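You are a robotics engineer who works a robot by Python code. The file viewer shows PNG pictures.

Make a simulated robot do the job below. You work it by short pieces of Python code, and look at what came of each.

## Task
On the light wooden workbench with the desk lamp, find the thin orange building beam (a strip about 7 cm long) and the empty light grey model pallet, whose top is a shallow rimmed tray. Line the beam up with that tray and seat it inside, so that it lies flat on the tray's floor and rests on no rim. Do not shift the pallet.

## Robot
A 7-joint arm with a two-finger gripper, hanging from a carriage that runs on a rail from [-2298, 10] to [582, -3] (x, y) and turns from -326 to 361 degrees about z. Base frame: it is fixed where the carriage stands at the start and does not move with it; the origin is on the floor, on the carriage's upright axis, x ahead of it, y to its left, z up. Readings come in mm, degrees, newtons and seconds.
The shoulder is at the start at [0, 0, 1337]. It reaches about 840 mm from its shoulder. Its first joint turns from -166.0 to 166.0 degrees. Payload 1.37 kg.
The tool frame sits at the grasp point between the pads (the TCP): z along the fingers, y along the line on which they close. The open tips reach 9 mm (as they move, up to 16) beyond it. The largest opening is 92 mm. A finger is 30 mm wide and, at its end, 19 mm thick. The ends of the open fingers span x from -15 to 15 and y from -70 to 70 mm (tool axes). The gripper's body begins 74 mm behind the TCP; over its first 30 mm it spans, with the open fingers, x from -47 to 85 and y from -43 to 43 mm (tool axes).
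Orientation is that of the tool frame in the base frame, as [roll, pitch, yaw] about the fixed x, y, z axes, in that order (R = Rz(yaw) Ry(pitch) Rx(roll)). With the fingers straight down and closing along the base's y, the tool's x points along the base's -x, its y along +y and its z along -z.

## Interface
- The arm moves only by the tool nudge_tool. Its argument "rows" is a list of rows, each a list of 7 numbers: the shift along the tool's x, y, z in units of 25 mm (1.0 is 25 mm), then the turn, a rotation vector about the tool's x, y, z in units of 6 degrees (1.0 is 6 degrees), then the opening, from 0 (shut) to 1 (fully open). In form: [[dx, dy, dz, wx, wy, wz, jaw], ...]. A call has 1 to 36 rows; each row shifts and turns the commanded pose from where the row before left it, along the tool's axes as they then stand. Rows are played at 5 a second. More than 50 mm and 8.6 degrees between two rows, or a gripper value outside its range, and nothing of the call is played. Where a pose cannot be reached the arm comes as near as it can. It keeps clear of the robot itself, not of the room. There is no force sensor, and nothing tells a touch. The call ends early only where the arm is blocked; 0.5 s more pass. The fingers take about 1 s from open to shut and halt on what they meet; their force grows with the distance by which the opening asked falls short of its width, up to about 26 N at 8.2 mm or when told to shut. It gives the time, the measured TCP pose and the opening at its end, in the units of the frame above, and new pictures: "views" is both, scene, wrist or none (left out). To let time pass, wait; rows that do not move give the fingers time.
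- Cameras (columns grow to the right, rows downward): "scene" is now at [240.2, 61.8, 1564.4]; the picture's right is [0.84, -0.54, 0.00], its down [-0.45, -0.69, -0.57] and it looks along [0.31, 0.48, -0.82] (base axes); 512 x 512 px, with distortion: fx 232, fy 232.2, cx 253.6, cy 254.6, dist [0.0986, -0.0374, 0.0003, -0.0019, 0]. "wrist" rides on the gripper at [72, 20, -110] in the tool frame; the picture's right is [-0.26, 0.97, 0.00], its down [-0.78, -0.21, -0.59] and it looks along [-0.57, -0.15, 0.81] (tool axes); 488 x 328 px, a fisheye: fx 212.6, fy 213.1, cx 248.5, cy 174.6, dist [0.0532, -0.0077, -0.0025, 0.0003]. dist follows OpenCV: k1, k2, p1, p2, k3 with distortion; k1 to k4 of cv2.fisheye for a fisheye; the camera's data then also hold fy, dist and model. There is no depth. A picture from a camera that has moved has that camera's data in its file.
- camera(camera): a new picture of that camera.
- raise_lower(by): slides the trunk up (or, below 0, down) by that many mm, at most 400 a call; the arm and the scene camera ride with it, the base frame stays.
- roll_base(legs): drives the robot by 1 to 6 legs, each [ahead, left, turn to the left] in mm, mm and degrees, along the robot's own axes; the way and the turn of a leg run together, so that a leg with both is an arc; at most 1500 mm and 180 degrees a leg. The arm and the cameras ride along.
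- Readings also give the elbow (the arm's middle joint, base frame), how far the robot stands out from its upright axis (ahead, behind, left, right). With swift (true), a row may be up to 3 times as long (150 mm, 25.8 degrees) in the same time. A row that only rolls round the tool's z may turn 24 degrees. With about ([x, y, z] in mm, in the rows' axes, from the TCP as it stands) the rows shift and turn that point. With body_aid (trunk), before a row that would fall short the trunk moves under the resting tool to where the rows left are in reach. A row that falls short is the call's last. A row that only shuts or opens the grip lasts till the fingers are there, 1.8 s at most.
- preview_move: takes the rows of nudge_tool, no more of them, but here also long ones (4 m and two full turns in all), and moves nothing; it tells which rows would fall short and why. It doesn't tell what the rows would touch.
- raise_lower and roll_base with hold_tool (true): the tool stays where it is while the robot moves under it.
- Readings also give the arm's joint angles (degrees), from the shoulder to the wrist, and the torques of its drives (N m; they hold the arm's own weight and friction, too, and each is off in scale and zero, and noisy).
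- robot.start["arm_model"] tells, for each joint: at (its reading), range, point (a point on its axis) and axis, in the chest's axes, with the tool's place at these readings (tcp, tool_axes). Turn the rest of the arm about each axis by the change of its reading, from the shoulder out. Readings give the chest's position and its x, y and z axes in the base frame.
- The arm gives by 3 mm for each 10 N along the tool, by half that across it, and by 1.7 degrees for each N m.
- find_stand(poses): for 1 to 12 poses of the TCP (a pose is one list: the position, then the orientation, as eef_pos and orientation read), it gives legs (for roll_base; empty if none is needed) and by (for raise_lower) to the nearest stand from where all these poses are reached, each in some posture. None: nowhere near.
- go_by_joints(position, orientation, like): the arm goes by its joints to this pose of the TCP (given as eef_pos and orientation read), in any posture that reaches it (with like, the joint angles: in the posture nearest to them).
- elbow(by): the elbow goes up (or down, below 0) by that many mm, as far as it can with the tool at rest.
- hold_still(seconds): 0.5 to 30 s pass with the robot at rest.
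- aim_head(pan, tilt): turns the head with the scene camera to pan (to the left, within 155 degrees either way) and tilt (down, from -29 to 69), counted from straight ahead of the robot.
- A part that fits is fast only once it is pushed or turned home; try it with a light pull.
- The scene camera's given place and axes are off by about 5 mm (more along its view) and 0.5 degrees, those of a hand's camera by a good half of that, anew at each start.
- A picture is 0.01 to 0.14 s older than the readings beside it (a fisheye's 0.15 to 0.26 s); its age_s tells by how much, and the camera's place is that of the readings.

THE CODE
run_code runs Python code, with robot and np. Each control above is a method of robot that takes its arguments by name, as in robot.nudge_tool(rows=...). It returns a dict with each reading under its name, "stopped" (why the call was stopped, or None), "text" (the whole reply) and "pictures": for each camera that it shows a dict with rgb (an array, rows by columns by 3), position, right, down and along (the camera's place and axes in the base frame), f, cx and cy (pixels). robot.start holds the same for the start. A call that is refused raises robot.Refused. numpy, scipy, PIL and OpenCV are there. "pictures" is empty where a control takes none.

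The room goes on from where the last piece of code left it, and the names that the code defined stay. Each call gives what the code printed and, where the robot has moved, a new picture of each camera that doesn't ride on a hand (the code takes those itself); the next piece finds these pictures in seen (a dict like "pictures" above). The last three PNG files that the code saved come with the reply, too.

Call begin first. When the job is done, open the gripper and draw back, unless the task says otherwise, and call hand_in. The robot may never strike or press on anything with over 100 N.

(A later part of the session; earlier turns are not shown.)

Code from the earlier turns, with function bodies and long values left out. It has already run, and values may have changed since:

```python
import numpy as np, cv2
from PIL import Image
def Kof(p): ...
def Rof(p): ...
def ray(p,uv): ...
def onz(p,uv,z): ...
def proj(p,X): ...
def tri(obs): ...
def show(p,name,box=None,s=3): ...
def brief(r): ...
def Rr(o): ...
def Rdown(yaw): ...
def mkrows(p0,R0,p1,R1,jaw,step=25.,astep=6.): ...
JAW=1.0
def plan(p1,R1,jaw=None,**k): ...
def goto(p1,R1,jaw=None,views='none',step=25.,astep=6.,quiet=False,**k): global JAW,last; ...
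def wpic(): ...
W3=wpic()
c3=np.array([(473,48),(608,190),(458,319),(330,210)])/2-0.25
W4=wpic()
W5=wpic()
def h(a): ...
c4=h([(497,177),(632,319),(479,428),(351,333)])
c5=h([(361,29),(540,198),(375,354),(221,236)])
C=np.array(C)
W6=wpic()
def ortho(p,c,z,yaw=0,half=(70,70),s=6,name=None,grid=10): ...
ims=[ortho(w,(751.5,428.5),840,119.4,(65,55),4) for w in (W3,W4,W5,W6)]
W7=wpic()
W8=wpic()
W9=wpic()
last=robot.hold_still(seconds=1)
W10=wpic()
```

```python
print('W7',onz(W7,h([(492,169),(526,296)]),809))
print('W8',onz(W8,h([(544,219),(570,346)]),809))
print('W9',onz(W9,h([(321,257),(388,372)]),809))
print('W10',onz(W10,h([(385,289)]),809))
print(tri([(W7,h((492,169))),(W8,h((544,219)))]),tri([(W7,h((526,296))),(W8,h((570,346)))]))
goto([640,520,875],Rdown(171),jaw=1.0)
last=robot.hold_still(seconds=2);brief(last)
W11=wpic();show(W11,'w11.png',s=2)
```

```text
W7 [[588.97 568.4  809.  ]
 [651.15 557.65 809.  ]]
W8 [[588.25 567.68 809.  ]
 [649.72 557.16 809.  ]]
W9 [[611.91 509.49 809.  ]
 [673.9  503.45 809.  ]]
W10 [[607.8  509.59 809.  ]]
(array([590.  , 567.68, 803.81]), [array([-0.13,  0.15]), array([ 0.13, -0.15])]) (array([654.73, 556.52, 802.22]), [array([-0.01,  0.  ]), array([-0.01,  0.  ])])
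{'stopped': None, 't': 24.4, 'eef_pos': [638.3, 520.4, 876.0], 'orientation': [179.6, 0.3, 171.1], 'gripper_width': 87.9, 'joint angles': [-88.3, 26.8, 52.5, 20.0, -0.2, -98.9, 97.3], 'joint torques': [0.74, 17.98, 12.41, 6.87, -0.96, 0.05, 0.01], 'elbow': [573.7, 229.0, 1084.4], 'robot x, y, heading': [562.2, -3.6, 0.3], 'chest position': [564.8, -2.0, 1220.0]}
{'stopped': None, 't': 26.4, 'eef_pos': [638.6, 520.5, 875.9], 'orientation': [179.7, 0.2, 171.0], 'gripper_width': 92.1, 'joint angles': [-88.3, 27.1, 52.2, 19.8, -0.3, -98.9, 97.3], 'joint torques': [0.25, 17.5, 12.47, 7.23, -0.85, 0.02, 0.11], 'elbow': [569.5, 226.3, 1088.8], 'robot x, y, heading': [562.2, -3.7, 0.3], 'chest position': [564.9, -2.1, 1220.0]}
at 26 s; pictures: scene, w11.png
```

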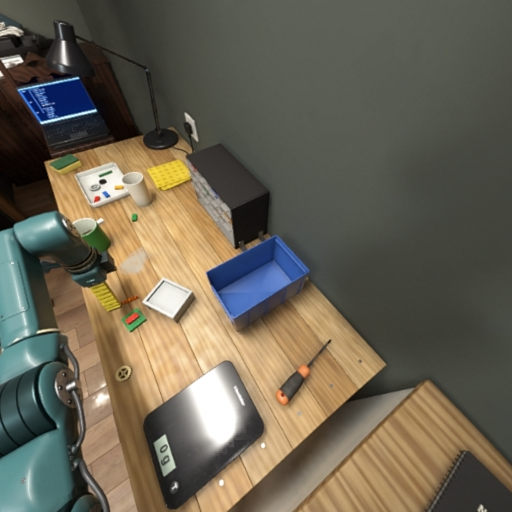

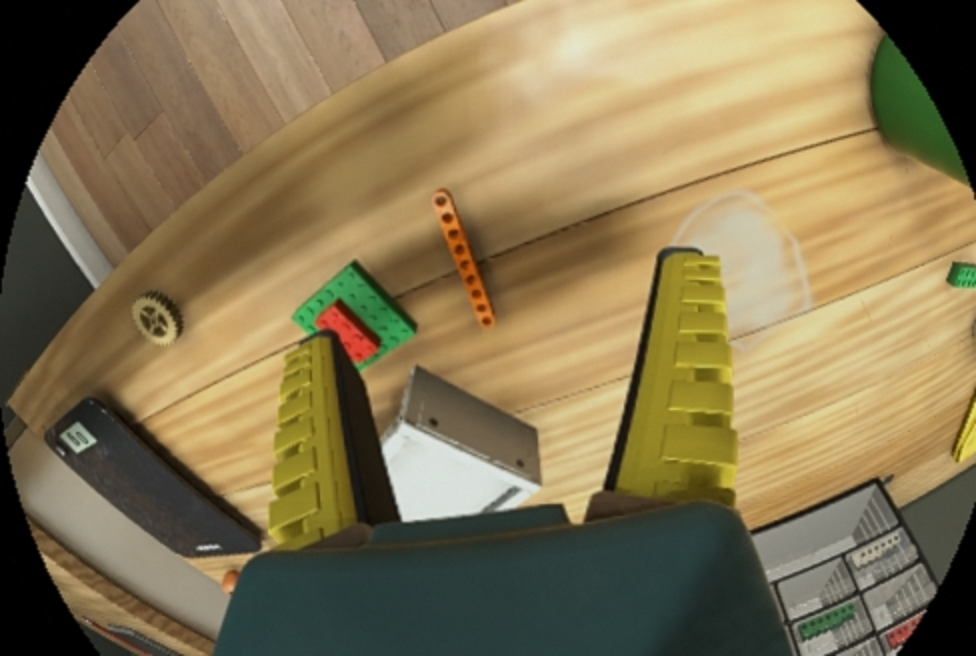

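```python
print('W11',onz(W11,h([(440,201),(487,321)]),805))
def toolcam(p):
    q=dict(p);q['position']=np.array([72,20,-110.])
    R=Rr(last['orientation']);
    for k in('right','down','along'): q[k]=R.T@np.array(p[k])
    q['position']=R.T@(np.array(p['position'])-np.array(last['eef_pos']))
    return q
TC=toolcam(W11);print(TC['position'],TC['right'],TC['down'],TC['along'])
def onplane(p,uv,ax,val):
    d=ray(p,uv);o=np.array(p['position']);return o+d*((val-o[ax])/d[:,ax:ax+1])
print(onplane(TC,h([(485,303),(483,291),(378,465),(566,365)]),0,15),onplane(TC,h([(508,365)]),0,-15))
print('open',onplane(TC,h([(331,329),(660,250)]),0,15))
show(W10,'a.png',(170,110,330,260),6)
goto([615,565,850],Rdown(175),jaw=0.25)
last=robot.hold_still(seconds=1.5);brief(last)
W12=wpic();show(W12,'w12.png',s=2)
```

```text
W11 [[609.37 508.13 805.  ]
 [673.7  500.7  805.  ]]
[  70.99   20.35 -109.64] [-0.26  0.96 -0.  ] [-0.78 -0.21 -0.59] [-0.57 -0.15  0.81]
[[ 15.     1.62  -6.75]
 [ 15.     0.82   0.7 ]
 [ 15.   -18.74 -59.17]
 [ 15.    19.93 -40.73]] [[-15.     0.73   2.59]]
open [[ 15.   -51.14   1.7 ]
 [ 15.    54.08   1.36]]
{'stopped': None, 't': 27.4, 'eef_pos': [616.2, 565.7, 850.8], 'orientation': [-179.8, -0.1, 174.8], 'gripper_width': 24.1, 'joint angles': [-90.7, 49.2, 29.0, 10.5, 0.1, -88.9, 96.0], 'joint torques': [0.38, 20.02, 12.19, 7.23, -0.83, 0.13, 0.03], 'elbow': [561.7, 274.7, 1114.7], 'robot x, y, heading': [562.2, -3.7, 0.3], 'chest position': [562.9, -4.2, 1214.2]}
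{'stopped': None, 't': 28.9, 'eef_pos': [616.5, 565.6, 850.6], 'orientation': [179.9, -0.1, 174.8], 'gripper_width': 24.1, 'joint angles': [-90.7, 48.8, 29.4, 10.6, 0.1, -88.8, 96.0], 'joint torques': [0.13, 20.51, 12.21, 6.62, -0.93, 0.01, 0.08], 'elbow': [558.5, 272.3, 1114.3], 'robot x, y, heading': [562.2, -3.7, 0.3], 'chest position': [562.8, -4.3, 1214.2]}
at 29 s; pictures: scene, a.png, w12.png
```

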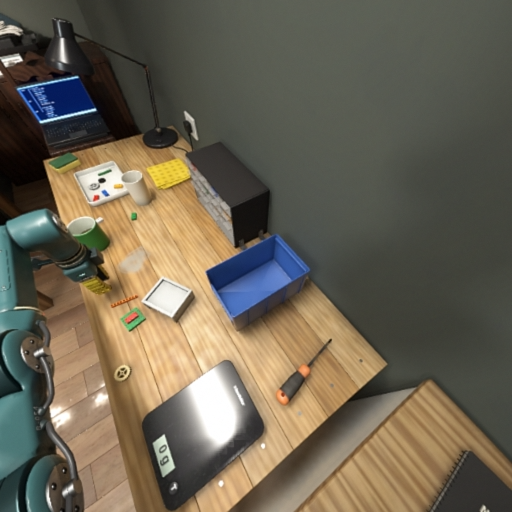

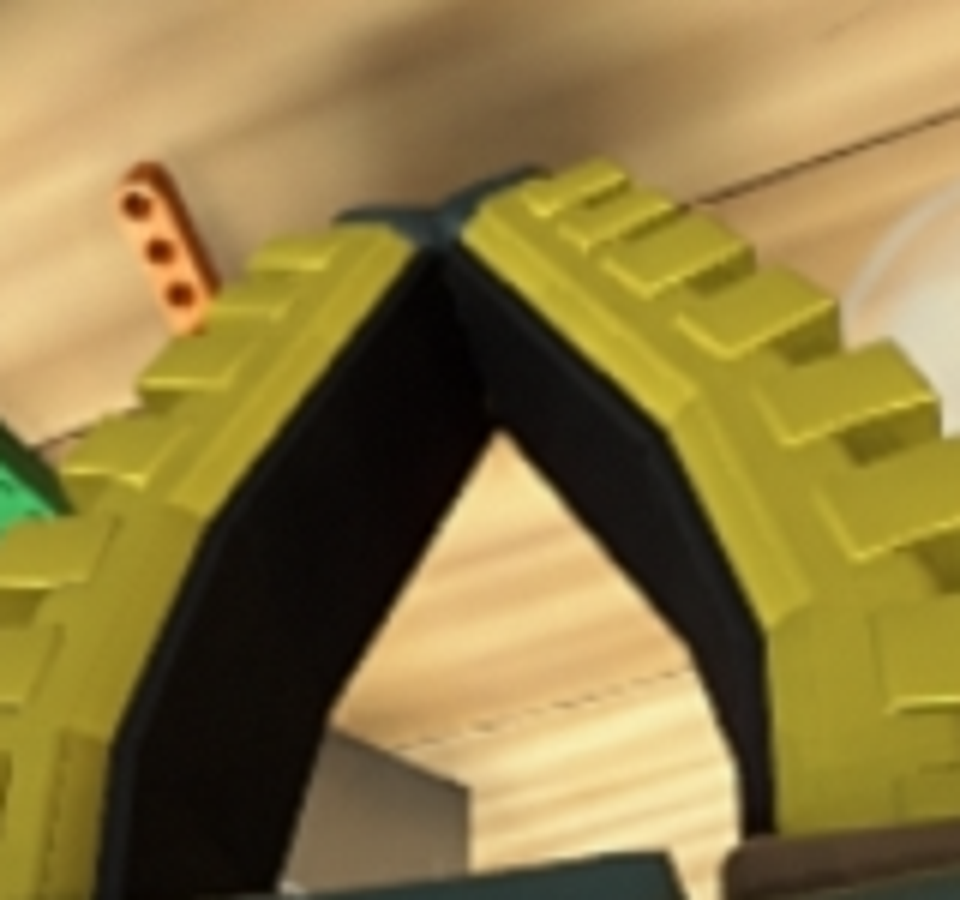

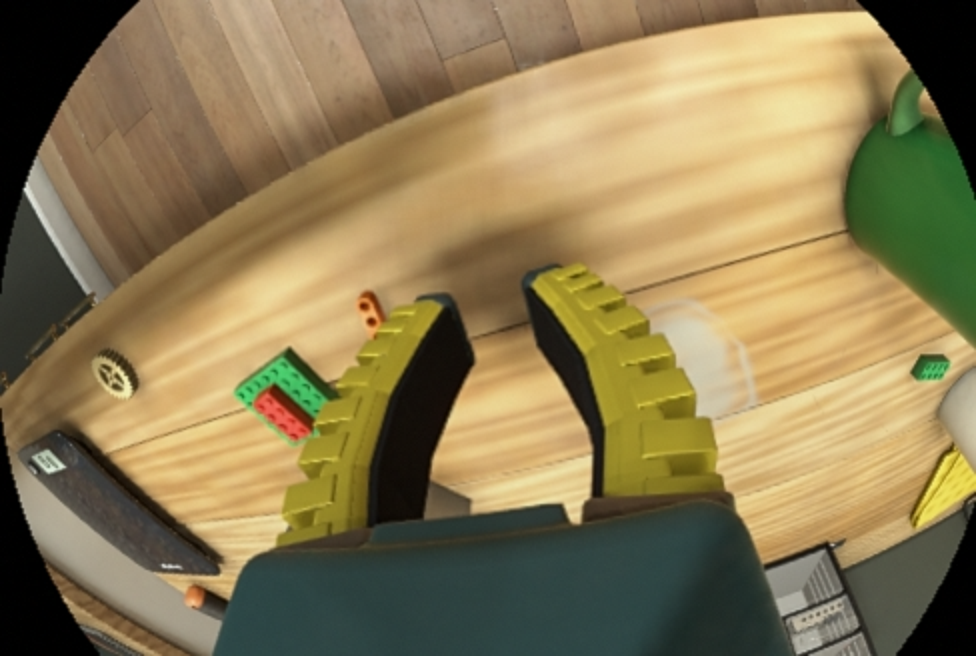

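```python
def nud(d=(0,0,0),w=(0,0,0),jaw=None,n=1,pad=0):
    global last,JAW
    if jaw is not None: JAW=jaw
    row=[float(v)/25/n for v in d]+[float(v)/6/n for v in w]+[JAW]
    last=robot.nudge_tool(rows=[row]*n+[[0,0,0,0,0,0,JAW]]*pad)
    return last
def line(r=None):
    r=r or last
    print(r['stopped'],r['t'],r['eef_pos'],r['orientation'],r['gripper_width'],r['joint torques'][1:4],r['chest position'][2])
goto([615,565,826],Rdown(174),jaw=0.085,step=10)
last=robot.hold_still(seconds=0.5);line()
T=[]
for i in range(24):
    nud((0,0,1));line()
    t=sum(last['joint torques'][1:4]);
    if len(T)>=2 and t<np.median(T)-2.5: print('touch');break
    T.append(t)
W13=wpic();show(W13,'w13.png',s=2)
```

```text
{'stopped': None, 't': 30.0, 'eef_pos': [615.1, 565.3, 824.3], 'orientation': [-180.0, -0.1, 174.3], 'gripper_width': 9.7, 'joint angles': [-90.8, 50.1, 24.6, 10.6, 0.1, -85.3, 96.6], 'joint torques': [0.12, 20.87, 11.89, 7.07, -0.91, -0.04, 0.05], 'elbow': [559.3, 276.9, 1105.4], 'robot x, y, heading': [562.2, -3.7, 0.3], 'chest position': [562.8, -4.2, 1214.2]}
None 30.5 [615.0, 565.2, 824.3] [-180.0, -0.1, 174.3] 9.7 [20.49, 12.27, 6.45] 1214.2
None 30.9 [614.3, 564.0, 823.1] [-179.9, -0.1, 174.3] 9.7 [21.07, 12.13, 6.84] 1214.2
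None 31.4 [614.8, 564.3, 823.6] [-179.9, -0.1, 174.3] 9.7 [20.74, 11.88, 6.68] 1214.2
None 31.9 [614.9, 563.6, 821.2] [-179.9, -0.1, 174.3] 9.7 [20.71, 12.21, 7.01] 1214.2
None 32.5 [614.5, 563.1, 822.0] [-179.9, -0.1, 174.3] 9.7 [20.46, 12.63, 7.23] 1214.2
None 32.9 [614.0, 564.9, 819.8] [-180.0, -0.1, 174.3] 9.7 [20.27, 12.38, 6.63] 1214.2
None 33.3 [614.1, 564.9, 818.8] [-180.0, -0.1, 174.3] 9.7 [21.06, 11.92, 6.88] 1214.2
None 33.9 [614.0, 564.3, 818.7] [-180.0, -0.1, 174.3] 9.7 [19.8, 12.0, 6.87] 1214.2
None 34.4 [615.1, 564.9, 816.7] [-179.9, -0.1, 174.3] 9.7 [21.11, 12.47, 6.72] 1214.2
None 34.7 [615.1, 565.1, 817.0] [-180.0, -0.1, 174.3] 9.7 [20.03, 12.03, 6.49] 1214.2
None 35.3 [615.9, 565.3, 814.8] [-179.9, -0.1, 174.3] 9.7 [20.92, 11.93, 6.58] 1214.2
None 35.6 [615.9, 565.4, 814.9] [-180.0, -0.1, 174.3] 9.7 [20.27, 12.42, 6.36] 1214.2
None 36.0 [615.4, 564.2, 812.3] [-179.9, -0.1, 174.3] 9.9 [20.97, 11.62, 6.55] 1214.2
None 36.6 [615.4, 564.6, 812.1] [-180.0, -0.1, 174.3] 9.2 [19.27, 11.58, 6.36] 1214.2
None 36.9 [615.4, 564.6, 812.0] [-180.0, -0.1, 174.3] 9.2 [17.99, 10.56, 5.89] 1214.3
touch
at 37 s; pictures: scene, w13.png
```

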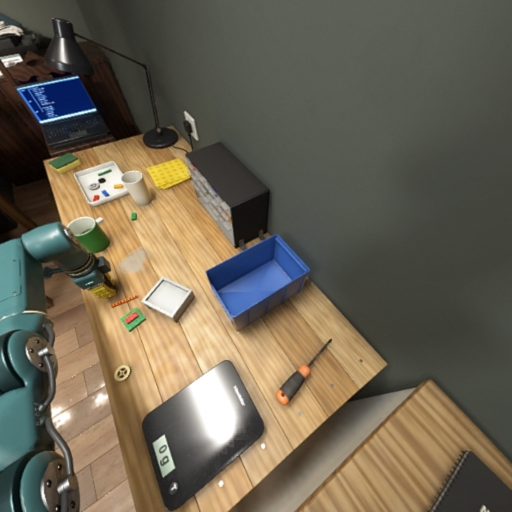

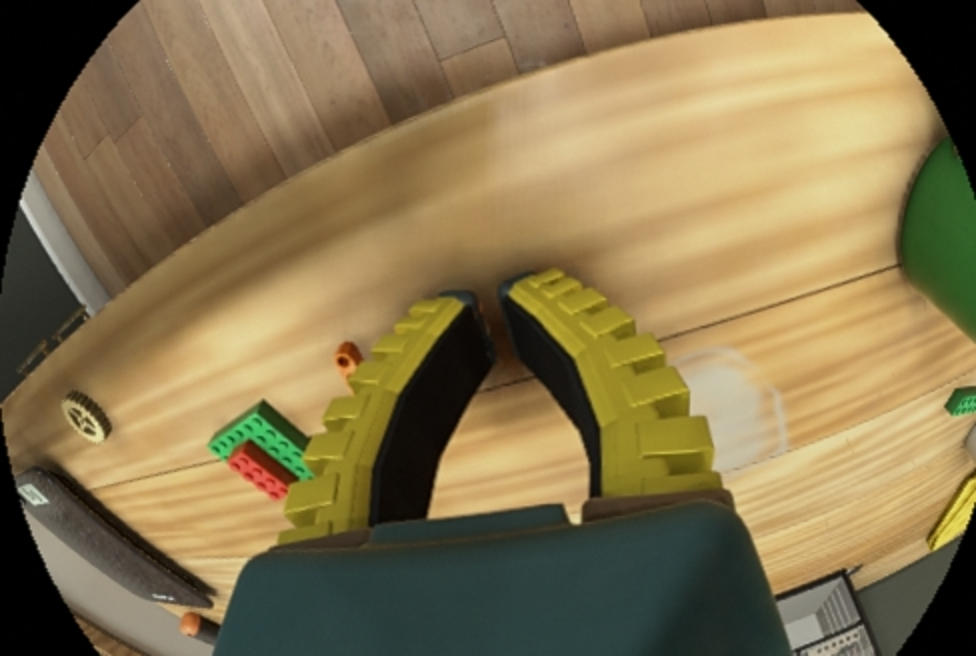

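```python
def probe(nmax=14,thr=2.2,step=1.0):
    T=[]
    for i in range(nmax):
        nud((0,0,step));line()
        t=sum(last['joint torques'][1:4])
        if len(T)>=2 and t<np.median(T)-thr: print('touch');return True
        T.append(t)
    return False
nud((0,0,-12),n=2);line()
nud(jaw=0.2,pad=3);line()
probe()
W14=wpic();show(W14,'w14.png',(170,110,330,260),6)
nud((0,0,-15),n=2);line()
show(W13,'w13.png',(170,110,330,260),6)
```

```text
None 37.7 [614.4, 564.7, 821.5] [-180.0, -0.1, 174.3] 9.2 [20.82, 12.0, 6.64] 1215.8
None 38.8 [614.3, 564.6, 821.5] [-179.9, -0.1, 174.3] 19.3 [20.37, 11.79, 6.92] 1215.9
None 39.1 [614.4, 564.6, 821.5] [-179.9, -0.1, 174.3] 19.3 [20.41, 12.13, 6.63] 1215.9
None 39.7 [614.4, 563.8, 822.2] [-179.9, -0.1, 174.3] 19.3 [20.98, 11.96, 6.9] 1215.9
None 40.2 [614.3, 563.7, 819.7] [-179.9, -0.1, 174.3] 19.3 [20.7, 12.35, 6.7] 1215.9
None 40.7 [614.3, 564.4, 819.8] [-179.9, -0.1, 174.3] 19.3 [20.79, 12.34, 6.73] 1215.9
None 41.2 [615.0, 564.5, 818.0] [-179.9, -0.1, 174.3] 19.3 [21.05, 12.28, 6.78] 1215.9
None 41.7 [614.3, 563.5, 817.3] [-179.9, -0.1, 174.3] 19.3 [21.14, 12.11, 6.64] 1215.9
None 42.2 [614.0, 563.7, 815.7] [-179.9, -0.1, 174.3] 19.3 [20.74, 12.25, 6.85] 1215.9
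None 42.7 [613.4, 563.9, 814.6] [-179.9, -0.1, 174.3] 19.3 [20.94, 12.22, 7.03] 1215.9
None 43.1 [613.4, 564.1, 814.4] [-179.9, -0.1, 174.3] 19.3 [19.77, 11.64, 6.59] 1215.9
None 43.5 [613.4, 564.2, 814.3] [-179.9, -0.1, 174.3] 19.3 [18.94, 10.55, 5.68] 1216.0
touch
None 44.3 [615.1, 563.0, 827.9] [-180.0, -0.1, 174.3] 19.3 [20.73, 12.13, 6.71] 1217.2
at 44 s; pictures: scene, w14.png, w13.png
```

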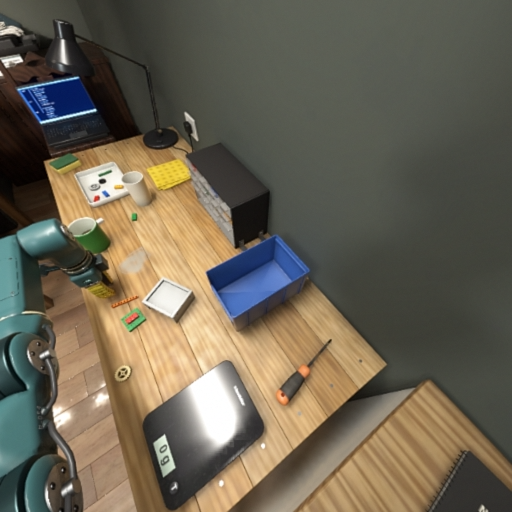

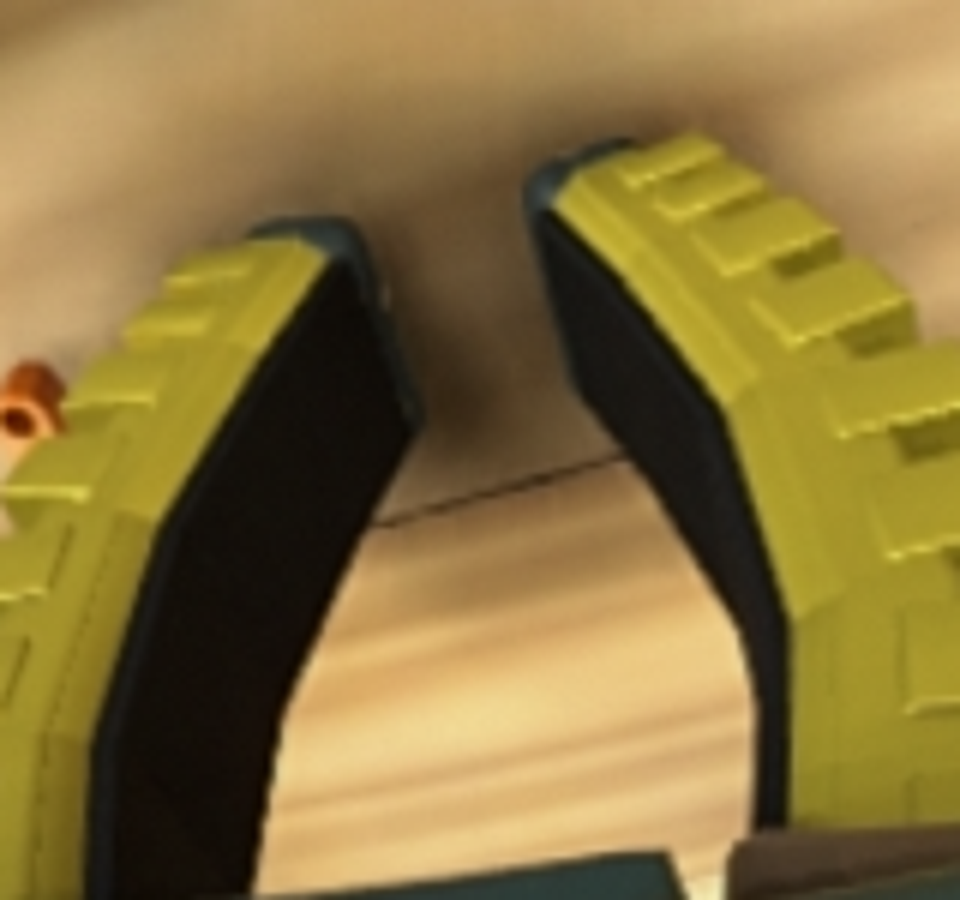

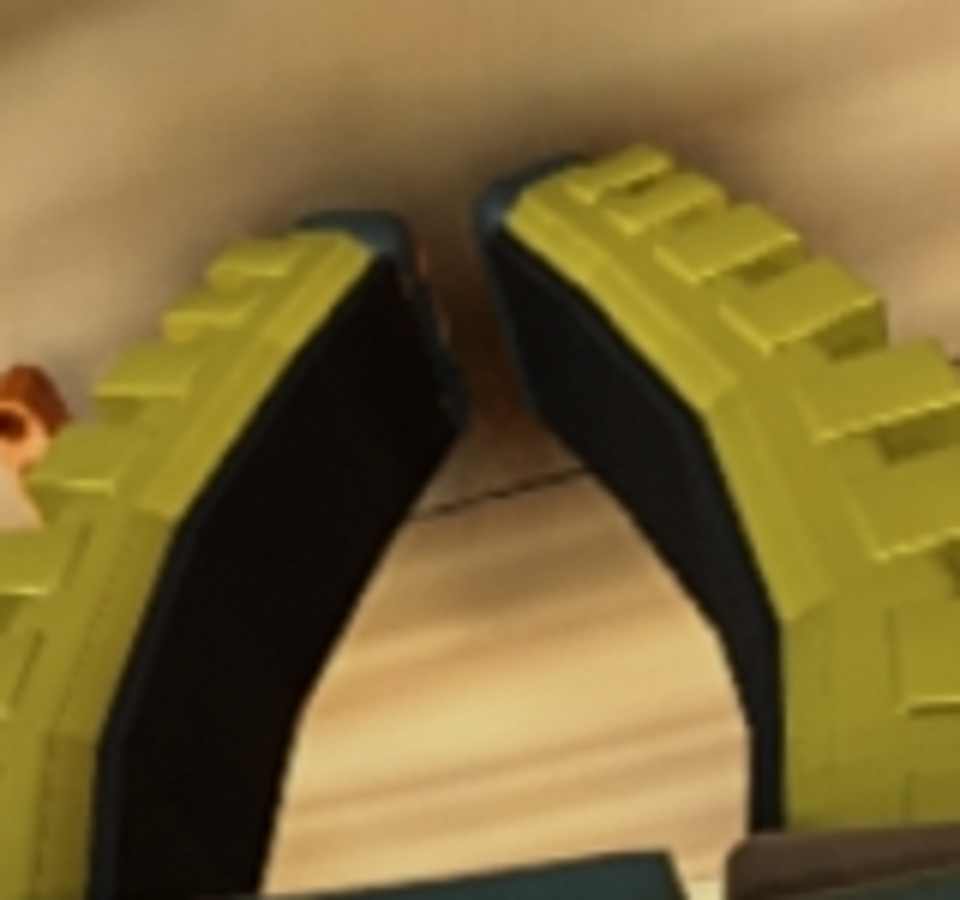

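```python
goto([615,563,845],Rdown(174),step=10,quiet=True)
goto([641.5,504.5,845],Rdown(173.7),step=15)
last=robot.hold_still(seconds=0.6);line()
W15=wpic();show(W15,'w15.png',(170,80,330,240),6)
ortho(W15,(641.5,504.5),808,-6.3,(50,30),8,'o.png');
```

```text
{'stopped': None, 't': 46.5, 'eef_pos': [641.8, 504.6, 847.6], 'orientation': [179.9, -0.1, 173.8], 'gripper_width': 19.3, 'joint angles': [-87.9, 21.6, 51.7, 24.9, 0.2, -97.9, 94.3], 'joint torques': [0.18, 17.92, 11.72, 6.94, -0.93, -0.04, 0.02], 'elbow': [573.9, 214.2, 1063.7], 'robot x, y, heading': [562.2, -3.6, 0.3], 'chest position': [565.5, -2.5, 1220.6]}
None 47.1 [641.6, 504.9, 847.3] [180.0, 0.0, 173.9] 19.3 [17.59, 12.06, 7.07] 1220.6
at 47 s; pictures: scene, w15.png, o.png
```

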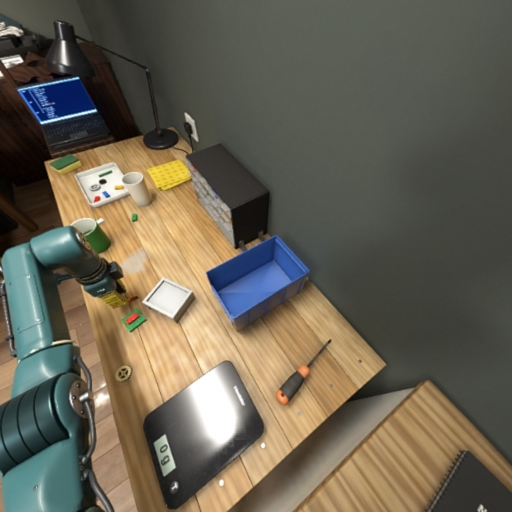

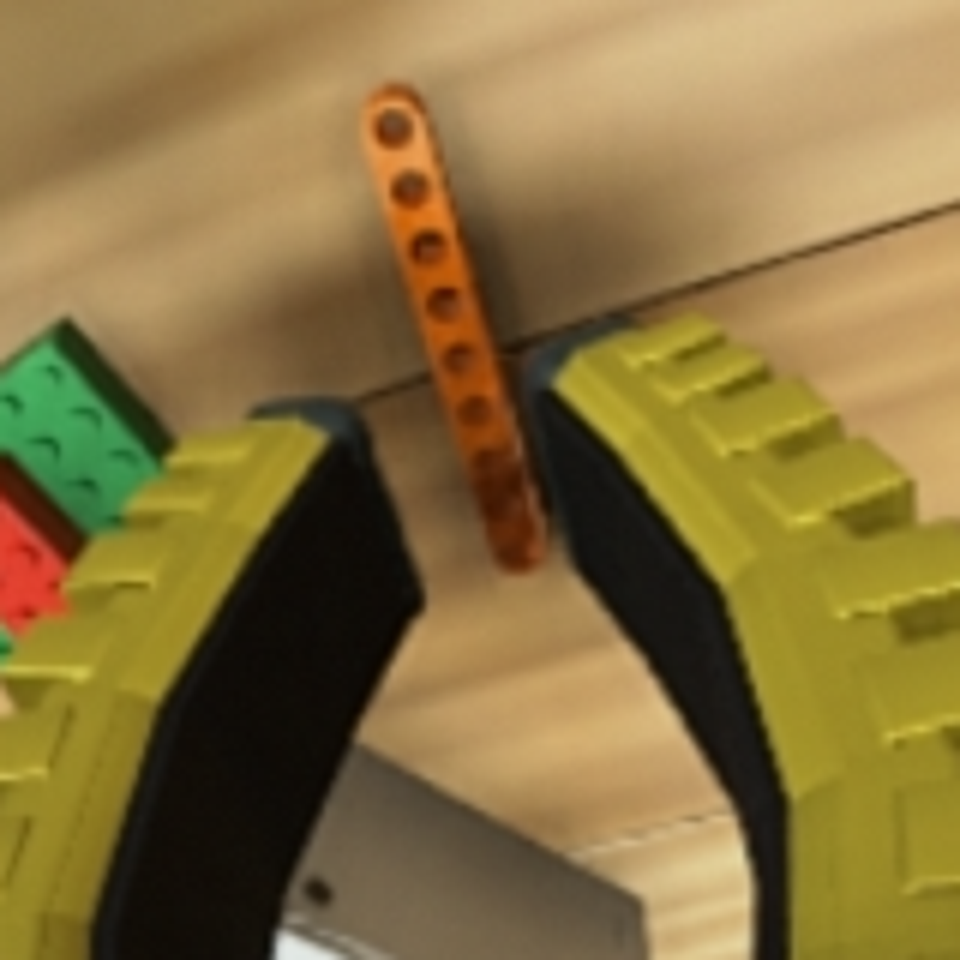

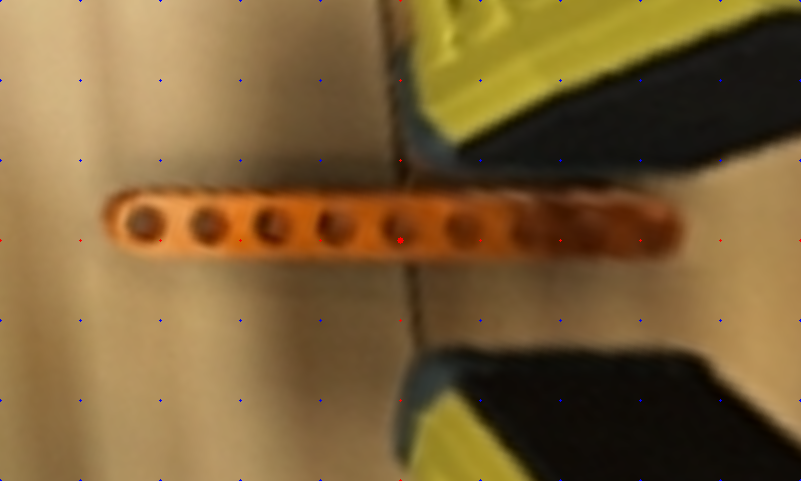

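```python
goto([641.6,504.9,826],Rdown(173.2),step=6)
last=robot.hold_still(seconds=0.6);line()
W16=wpic();show(W16,'w16.png',(170,80,330,240),6)
ortho(W16,last['eef_pos'],807.6,last['orientation'][2]-180,(50,30),8,'o.png');
```

```text
{'stopped': None, 't': 48.2, 'eef_pos': [641.2, 503.8, 826.3], 'orientation': [-179.8, -0.1, 172.7], 'gripper_width': 19.3, 'joint angles': [-87.9, 22.3, 48.4, 23.2, 0.1, -94.1, 95.3], 'joint torques': [0.01, 16.48, 12.22, 7.28, -0.87, 0.09, 0.08], 'elbow': [574.3, 214.3, 1066.6], 'robot x, y, heading': [562.2, -3.7, 0.3], 'chest position': [564.4, -2.1, 1226.7]}
None 48.8 [641.1, 503.8, 826.1] [-179.9, -0.1, 172.7] 19.3 [16.9, 12.24, 7.19] 1226.7
at 49 s; pictures: scene, w16.png, o.png
```

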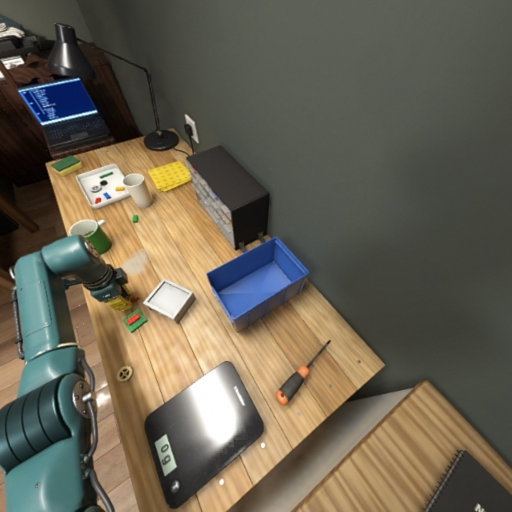

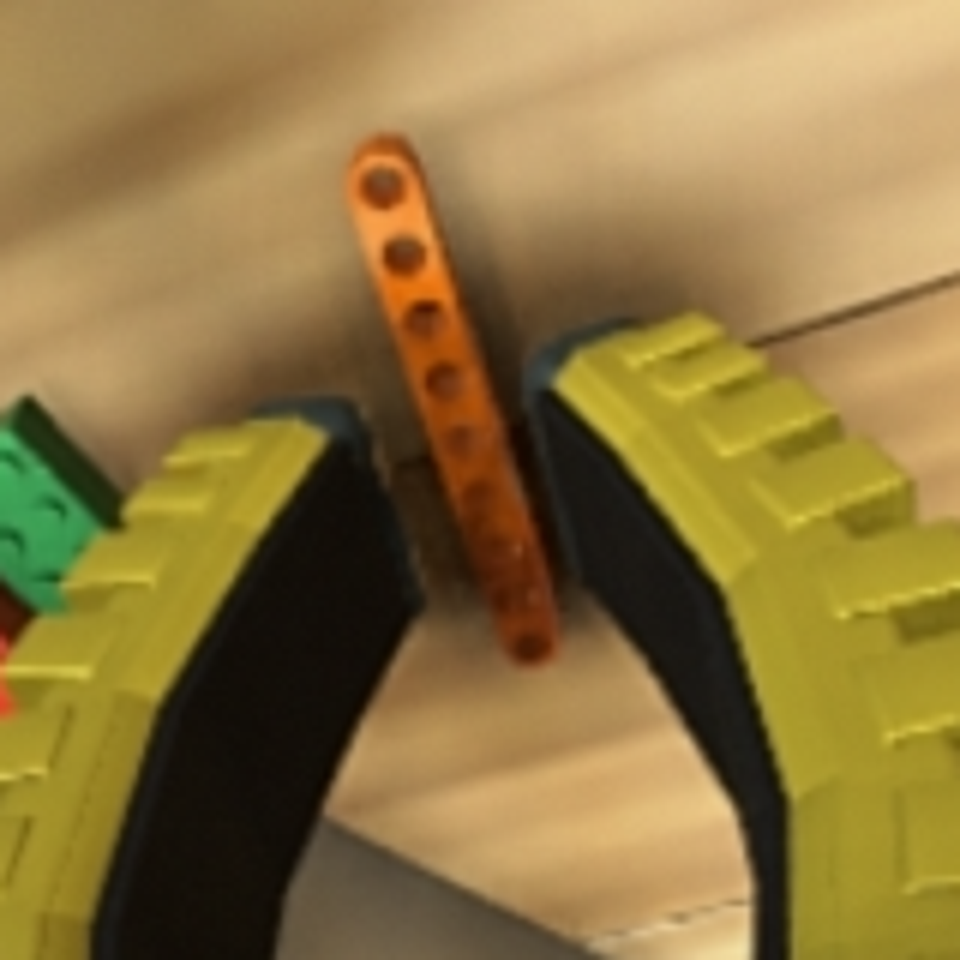

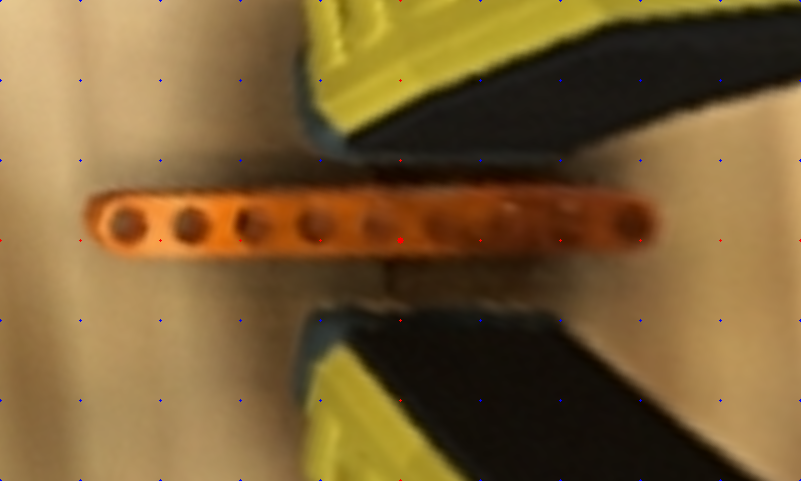

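```python
nud((1.0,0.3,9.5),n=3,pad=1);line()
nud(jaw=0.12,pad=2);line()
dz=last['eef_pos'][2]-813.3
nud((0,0,dz),n=2,pad=1);line()
W17=wpic();show(W17,'w17.png',(170,80,330,240),6)
```

```text
None 49.8 [639.7, 504.3, 814.5] [-179.8, -0.1, 172.7] 19.3 [16.54, 12.75, 7.13] 1226.7
None 50.7 [639.5, 504.6, 814.6] [-179.8, -0.1, 172.7] 12.8 [16.8, 12.33, 7.1] 1226.7
None 51.4 [640.4, 505.6, 814.4] [-179.8, -0.1, 172.7] 12.8 [17.42, 12.06, 6.86] 1226.7
at 51 s; pictures: scene, w17.png
```

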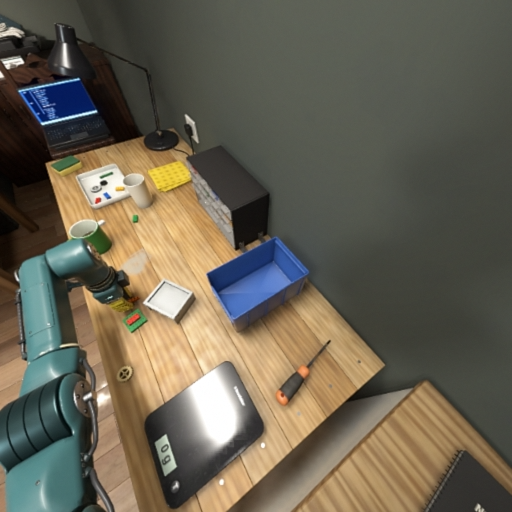

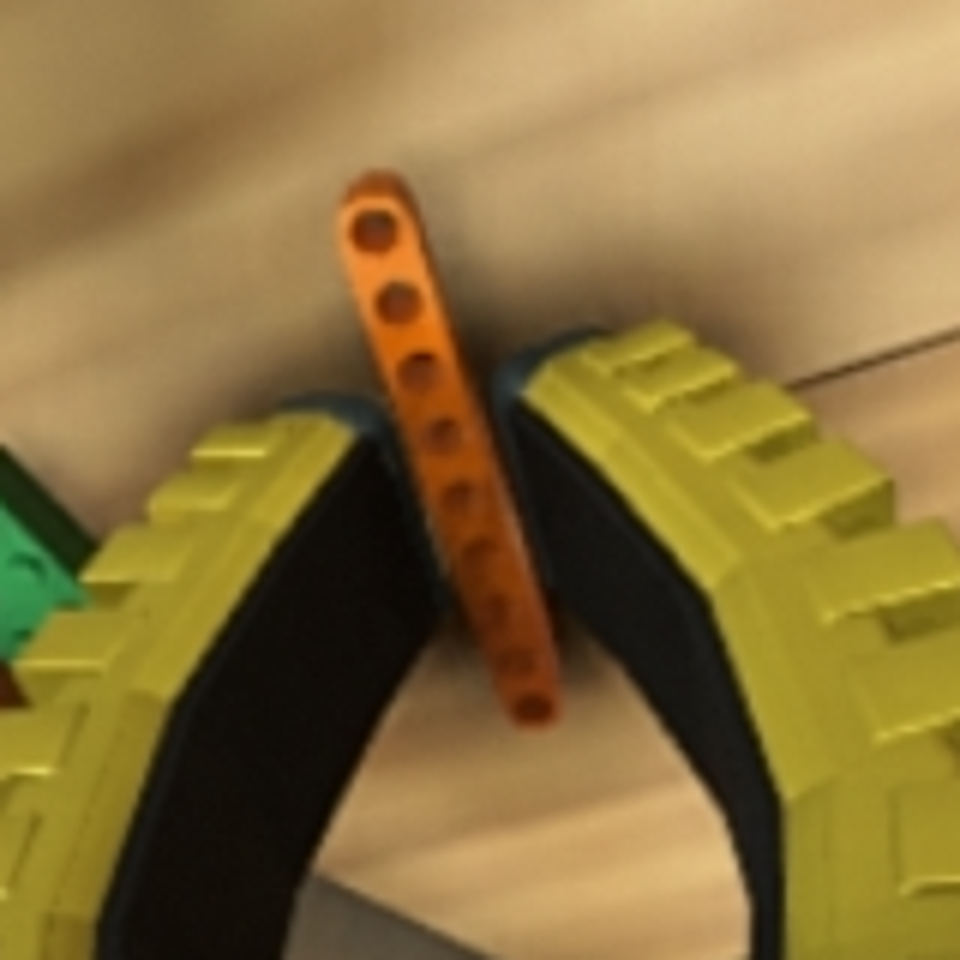

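```python
base=36.3
for i in range(8):
    nud((0,0,0.7),pad=1);line()
    if sum(last['joint torques'][1:4])<base-2.0: print('touch');break
nud(jaw=0.07,pad=2);line()
nud(jaw=0.0,pad=4);line()
W18=wpic();show(W18,'w18.png',(170,80,330,240),6)
```

```text
None 51.9 [640.4, 505.7, 814.2] [-179.9, -0.1, 172.7] 12.8 [16.69, 11.16, 6.44] 1226.7
touch
None 52.9 [640.5, 505.9, 814.4] [-179.9, -0.1, 172.7] 7.3 [16.77, 12.06, 7.07] 1226.7
None 58.9 [640.5, 505.9, 814.4] [-179.9, -0.1, 172.7] 7.3 [16.94, 12.21, 6.96] 1226.7
at 59 s; pictures: scene, w18.png
```

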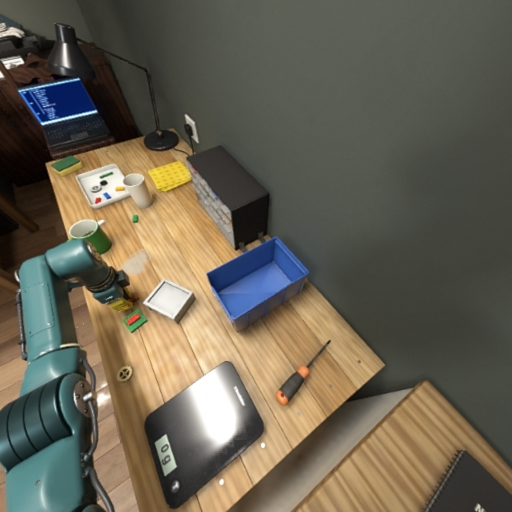

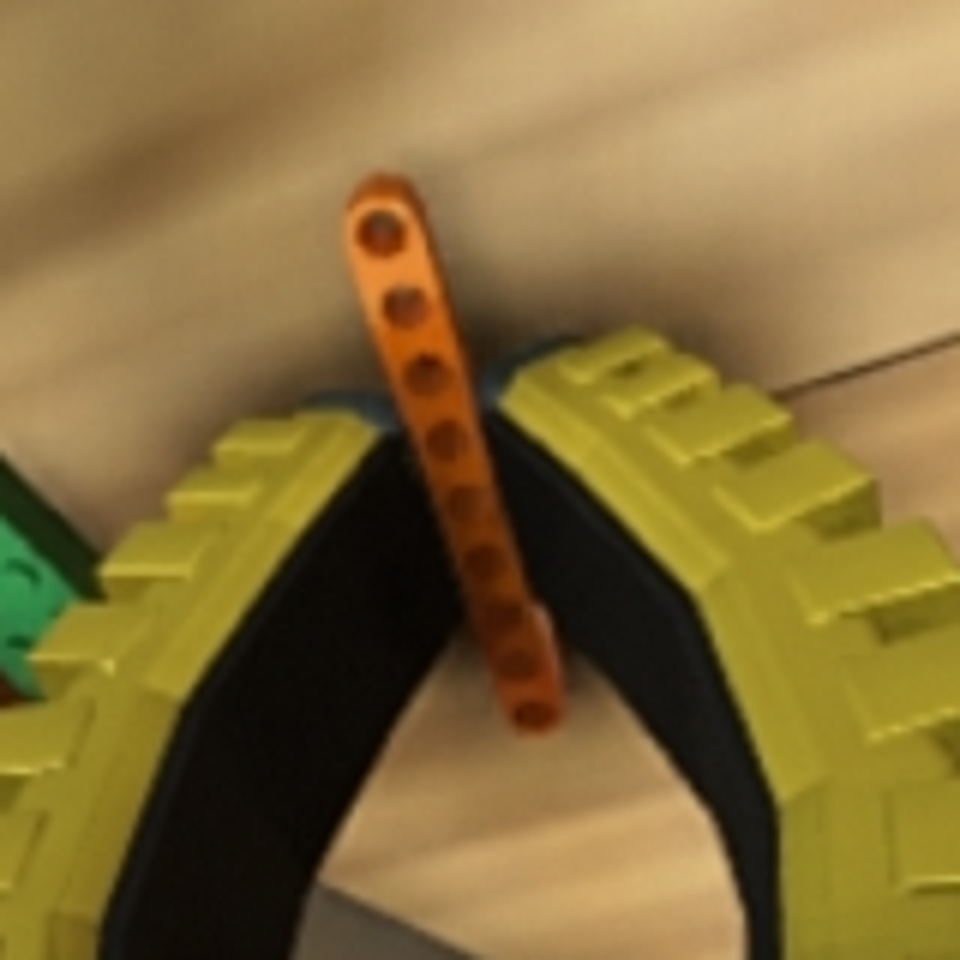

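```python
nud((0,0,-8),n=4,pad=1);line()
W19=wpic();show(W19,'w19.png',(170,80,330,240),6)
```

```text
None 60.0 [642.1, 506.0, 821.9] [-179.9, -0.1, 172.7] 7.3 [17.15, 11.78, 7.01] 1226.7
at 60 s; pictures: scene, w19.png
```

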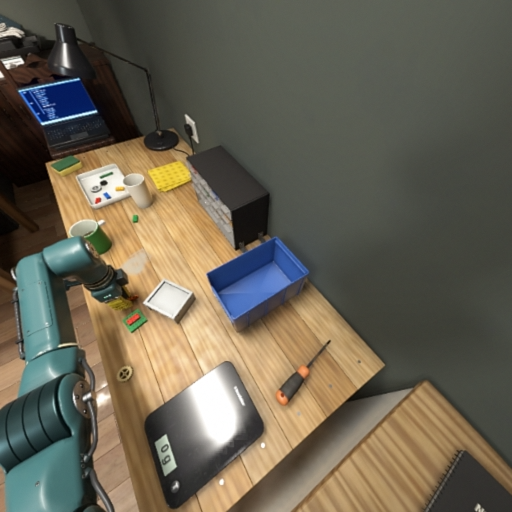

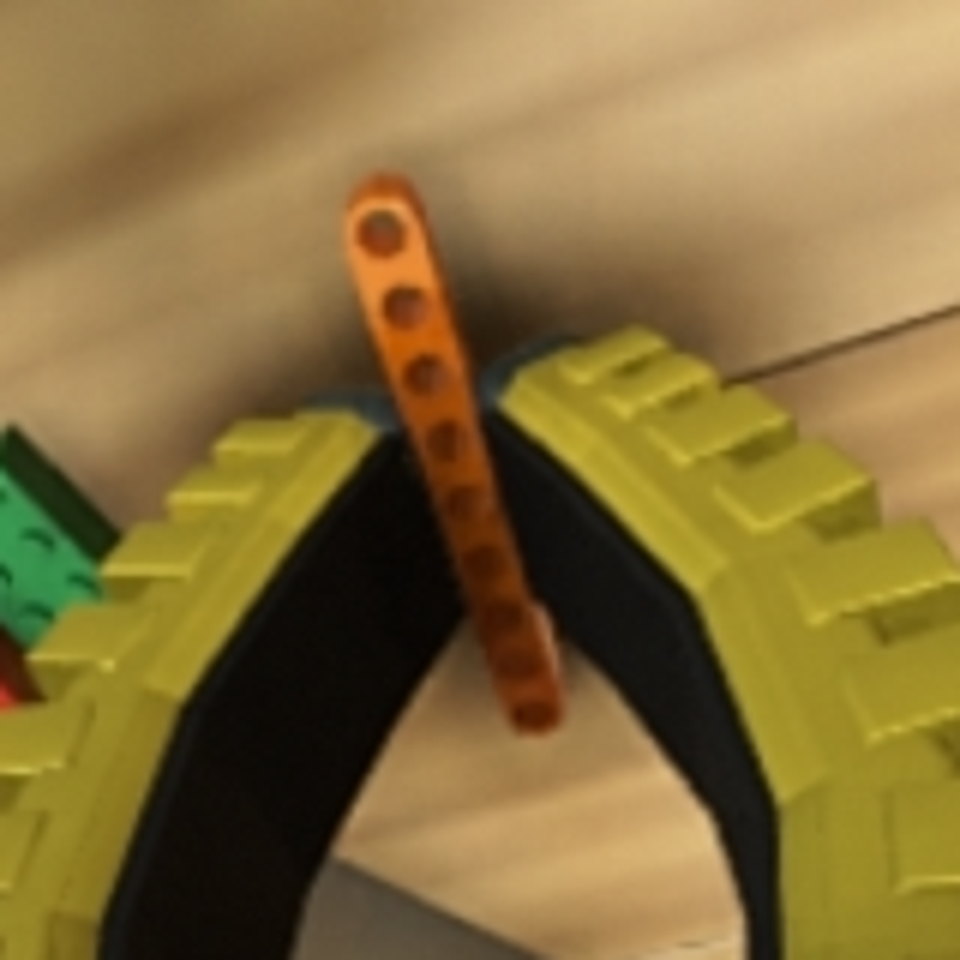

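```python
goto([642,506,885],Rdown(172.7),step=10)
goto([751.5,428.5,885],Rdown(119.3),step=12,astep=4)
last=robot.hold_still(seconds=0.8);line()
W20=wpic();show(W20,'w20.png',s=2)
ortho(W20,(751.5,428.5),840,119.3,(65,55),7,'o.png');
```

```text
{'stopped': None, 't': 61.8, 'eef_pos': [640.1, 506.0, 885.2], 'orientation': [-179.9, -0.1, 172.7], 'gripper_width': 7.3, 'joint angles': [-88.1, 22.3, 53.9, 25.0, 0.1, -101.2, 95.4], 'joint torques': [0.17, 17.2, 11.94, 6.83, -0.86, -0.02, 0.08], 'elbow': [570.6, 218.3, 1085.5], 'robot x, y, heading': [562.2, -3.7, 0.3], 'chest position': [564.0, -4.2, 1233.9]}
{'stopped': None, 't': 65.1, 'eef_pos': [752.1, 427.5, 883.0], 'orientation': [179.7, 0.2, 119.4], 'gripper_width': 7.3, 'joint angles': [-73.9, 6.3, 64.7, 34.9, -0.4, -105.9, 134.5], 'joint torques': [-0.13, 14.91, 11.85, 6.72, -0.93, 0.11, 0.02], 'elbow': [615.3, 165.6, 1061.4], 'robot x, y, heading': [562.2, -3.7, 0.3], 'chest position': [564.0, -4.4, 1233.9]}
None 65.9 [752.5, 427.6, 884.6] [179.7, 0.2, 119.6] 7.3 [14.77, 12.07, 6.96] 1233.9
at 66 s; pictures: scene, w20.png, o.png
```

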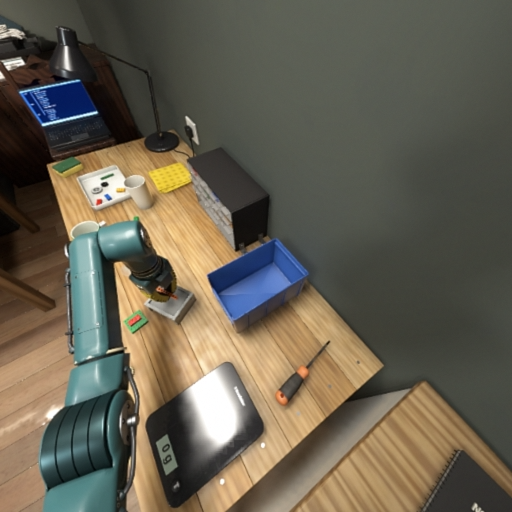

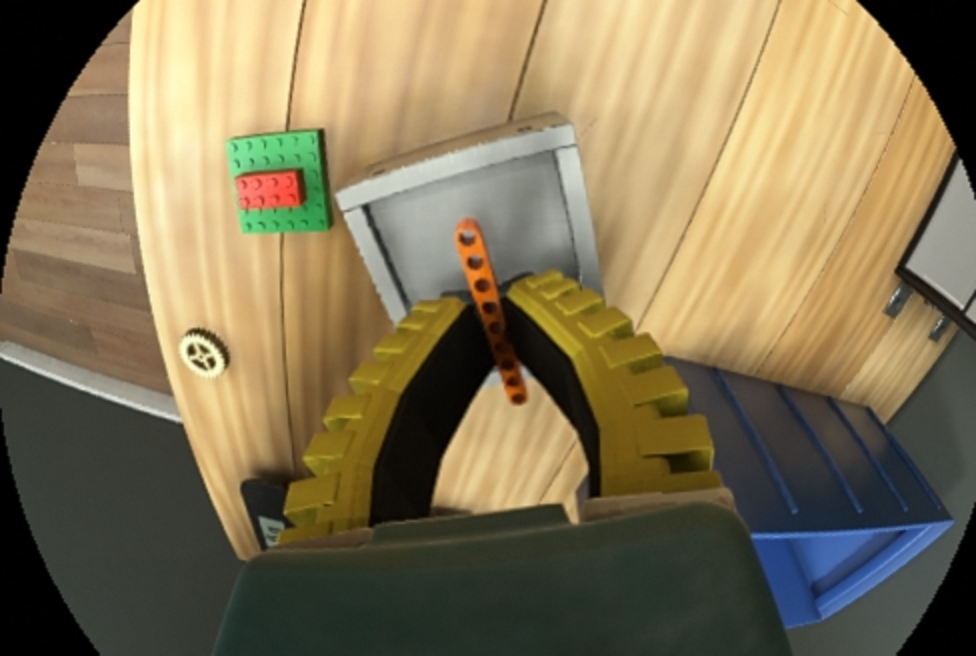

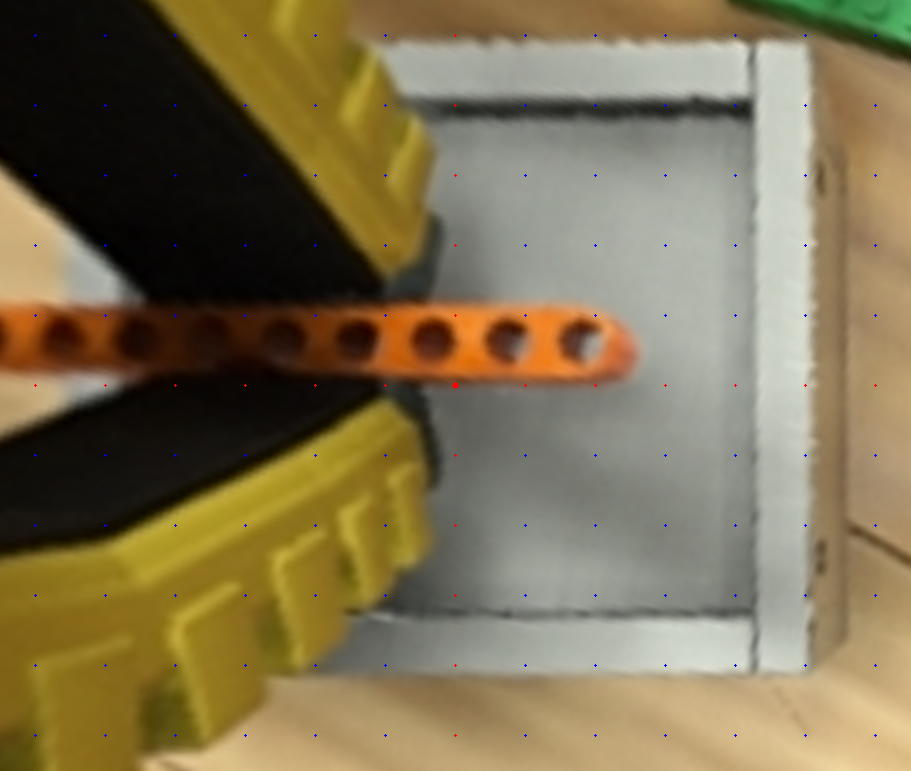

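```python
u=np.array([np.cos(np.radians(119.3)),np.sin(np.radians(119.3)),0]);v=np.array([-u[1],u[0],0])
P=np.array([752.5,427.6,866])+5*v
goto(P,Rdown(119.3),step=6)
last=robot.hold_still(seconds=0.8);line()
W21=wpic();show(W21,'w21.png',(130,50,350,240),4.5)
ortho(W21,last['eef_pos'],843,last['orientation'][2],(65,55),7,'o.png');
```

```text
{'stopped': None, 't': 67.0, 'eef_pos': [747.5, 424.7, 866.4], 'orientation': [-179.6, 0.2, 119.1], 'gripper_width': 7.3, 'joint angles': [-74.2, 5.2, 63.5, 34.9, 0.2, -104.1, 135.3], 'joint torques': [0.3, 14.23, 12.35, 6.82, -0.9, -0.11, 0.02], 'elbow': [612.6, 162.3, 1056.4], 'robot x, y, heading': [562.2, -3.7, 0.3], 'chest position': [564.0, -4.3, 1233.9]}
None 67.8 [747.6, 424.6, 866.7] [-179.6, 0.1, 119.1] 7.3 [14.53, 12.06, 6.76] 1233.9
at 68 s; pictures: scene, w21.png, o.png
```

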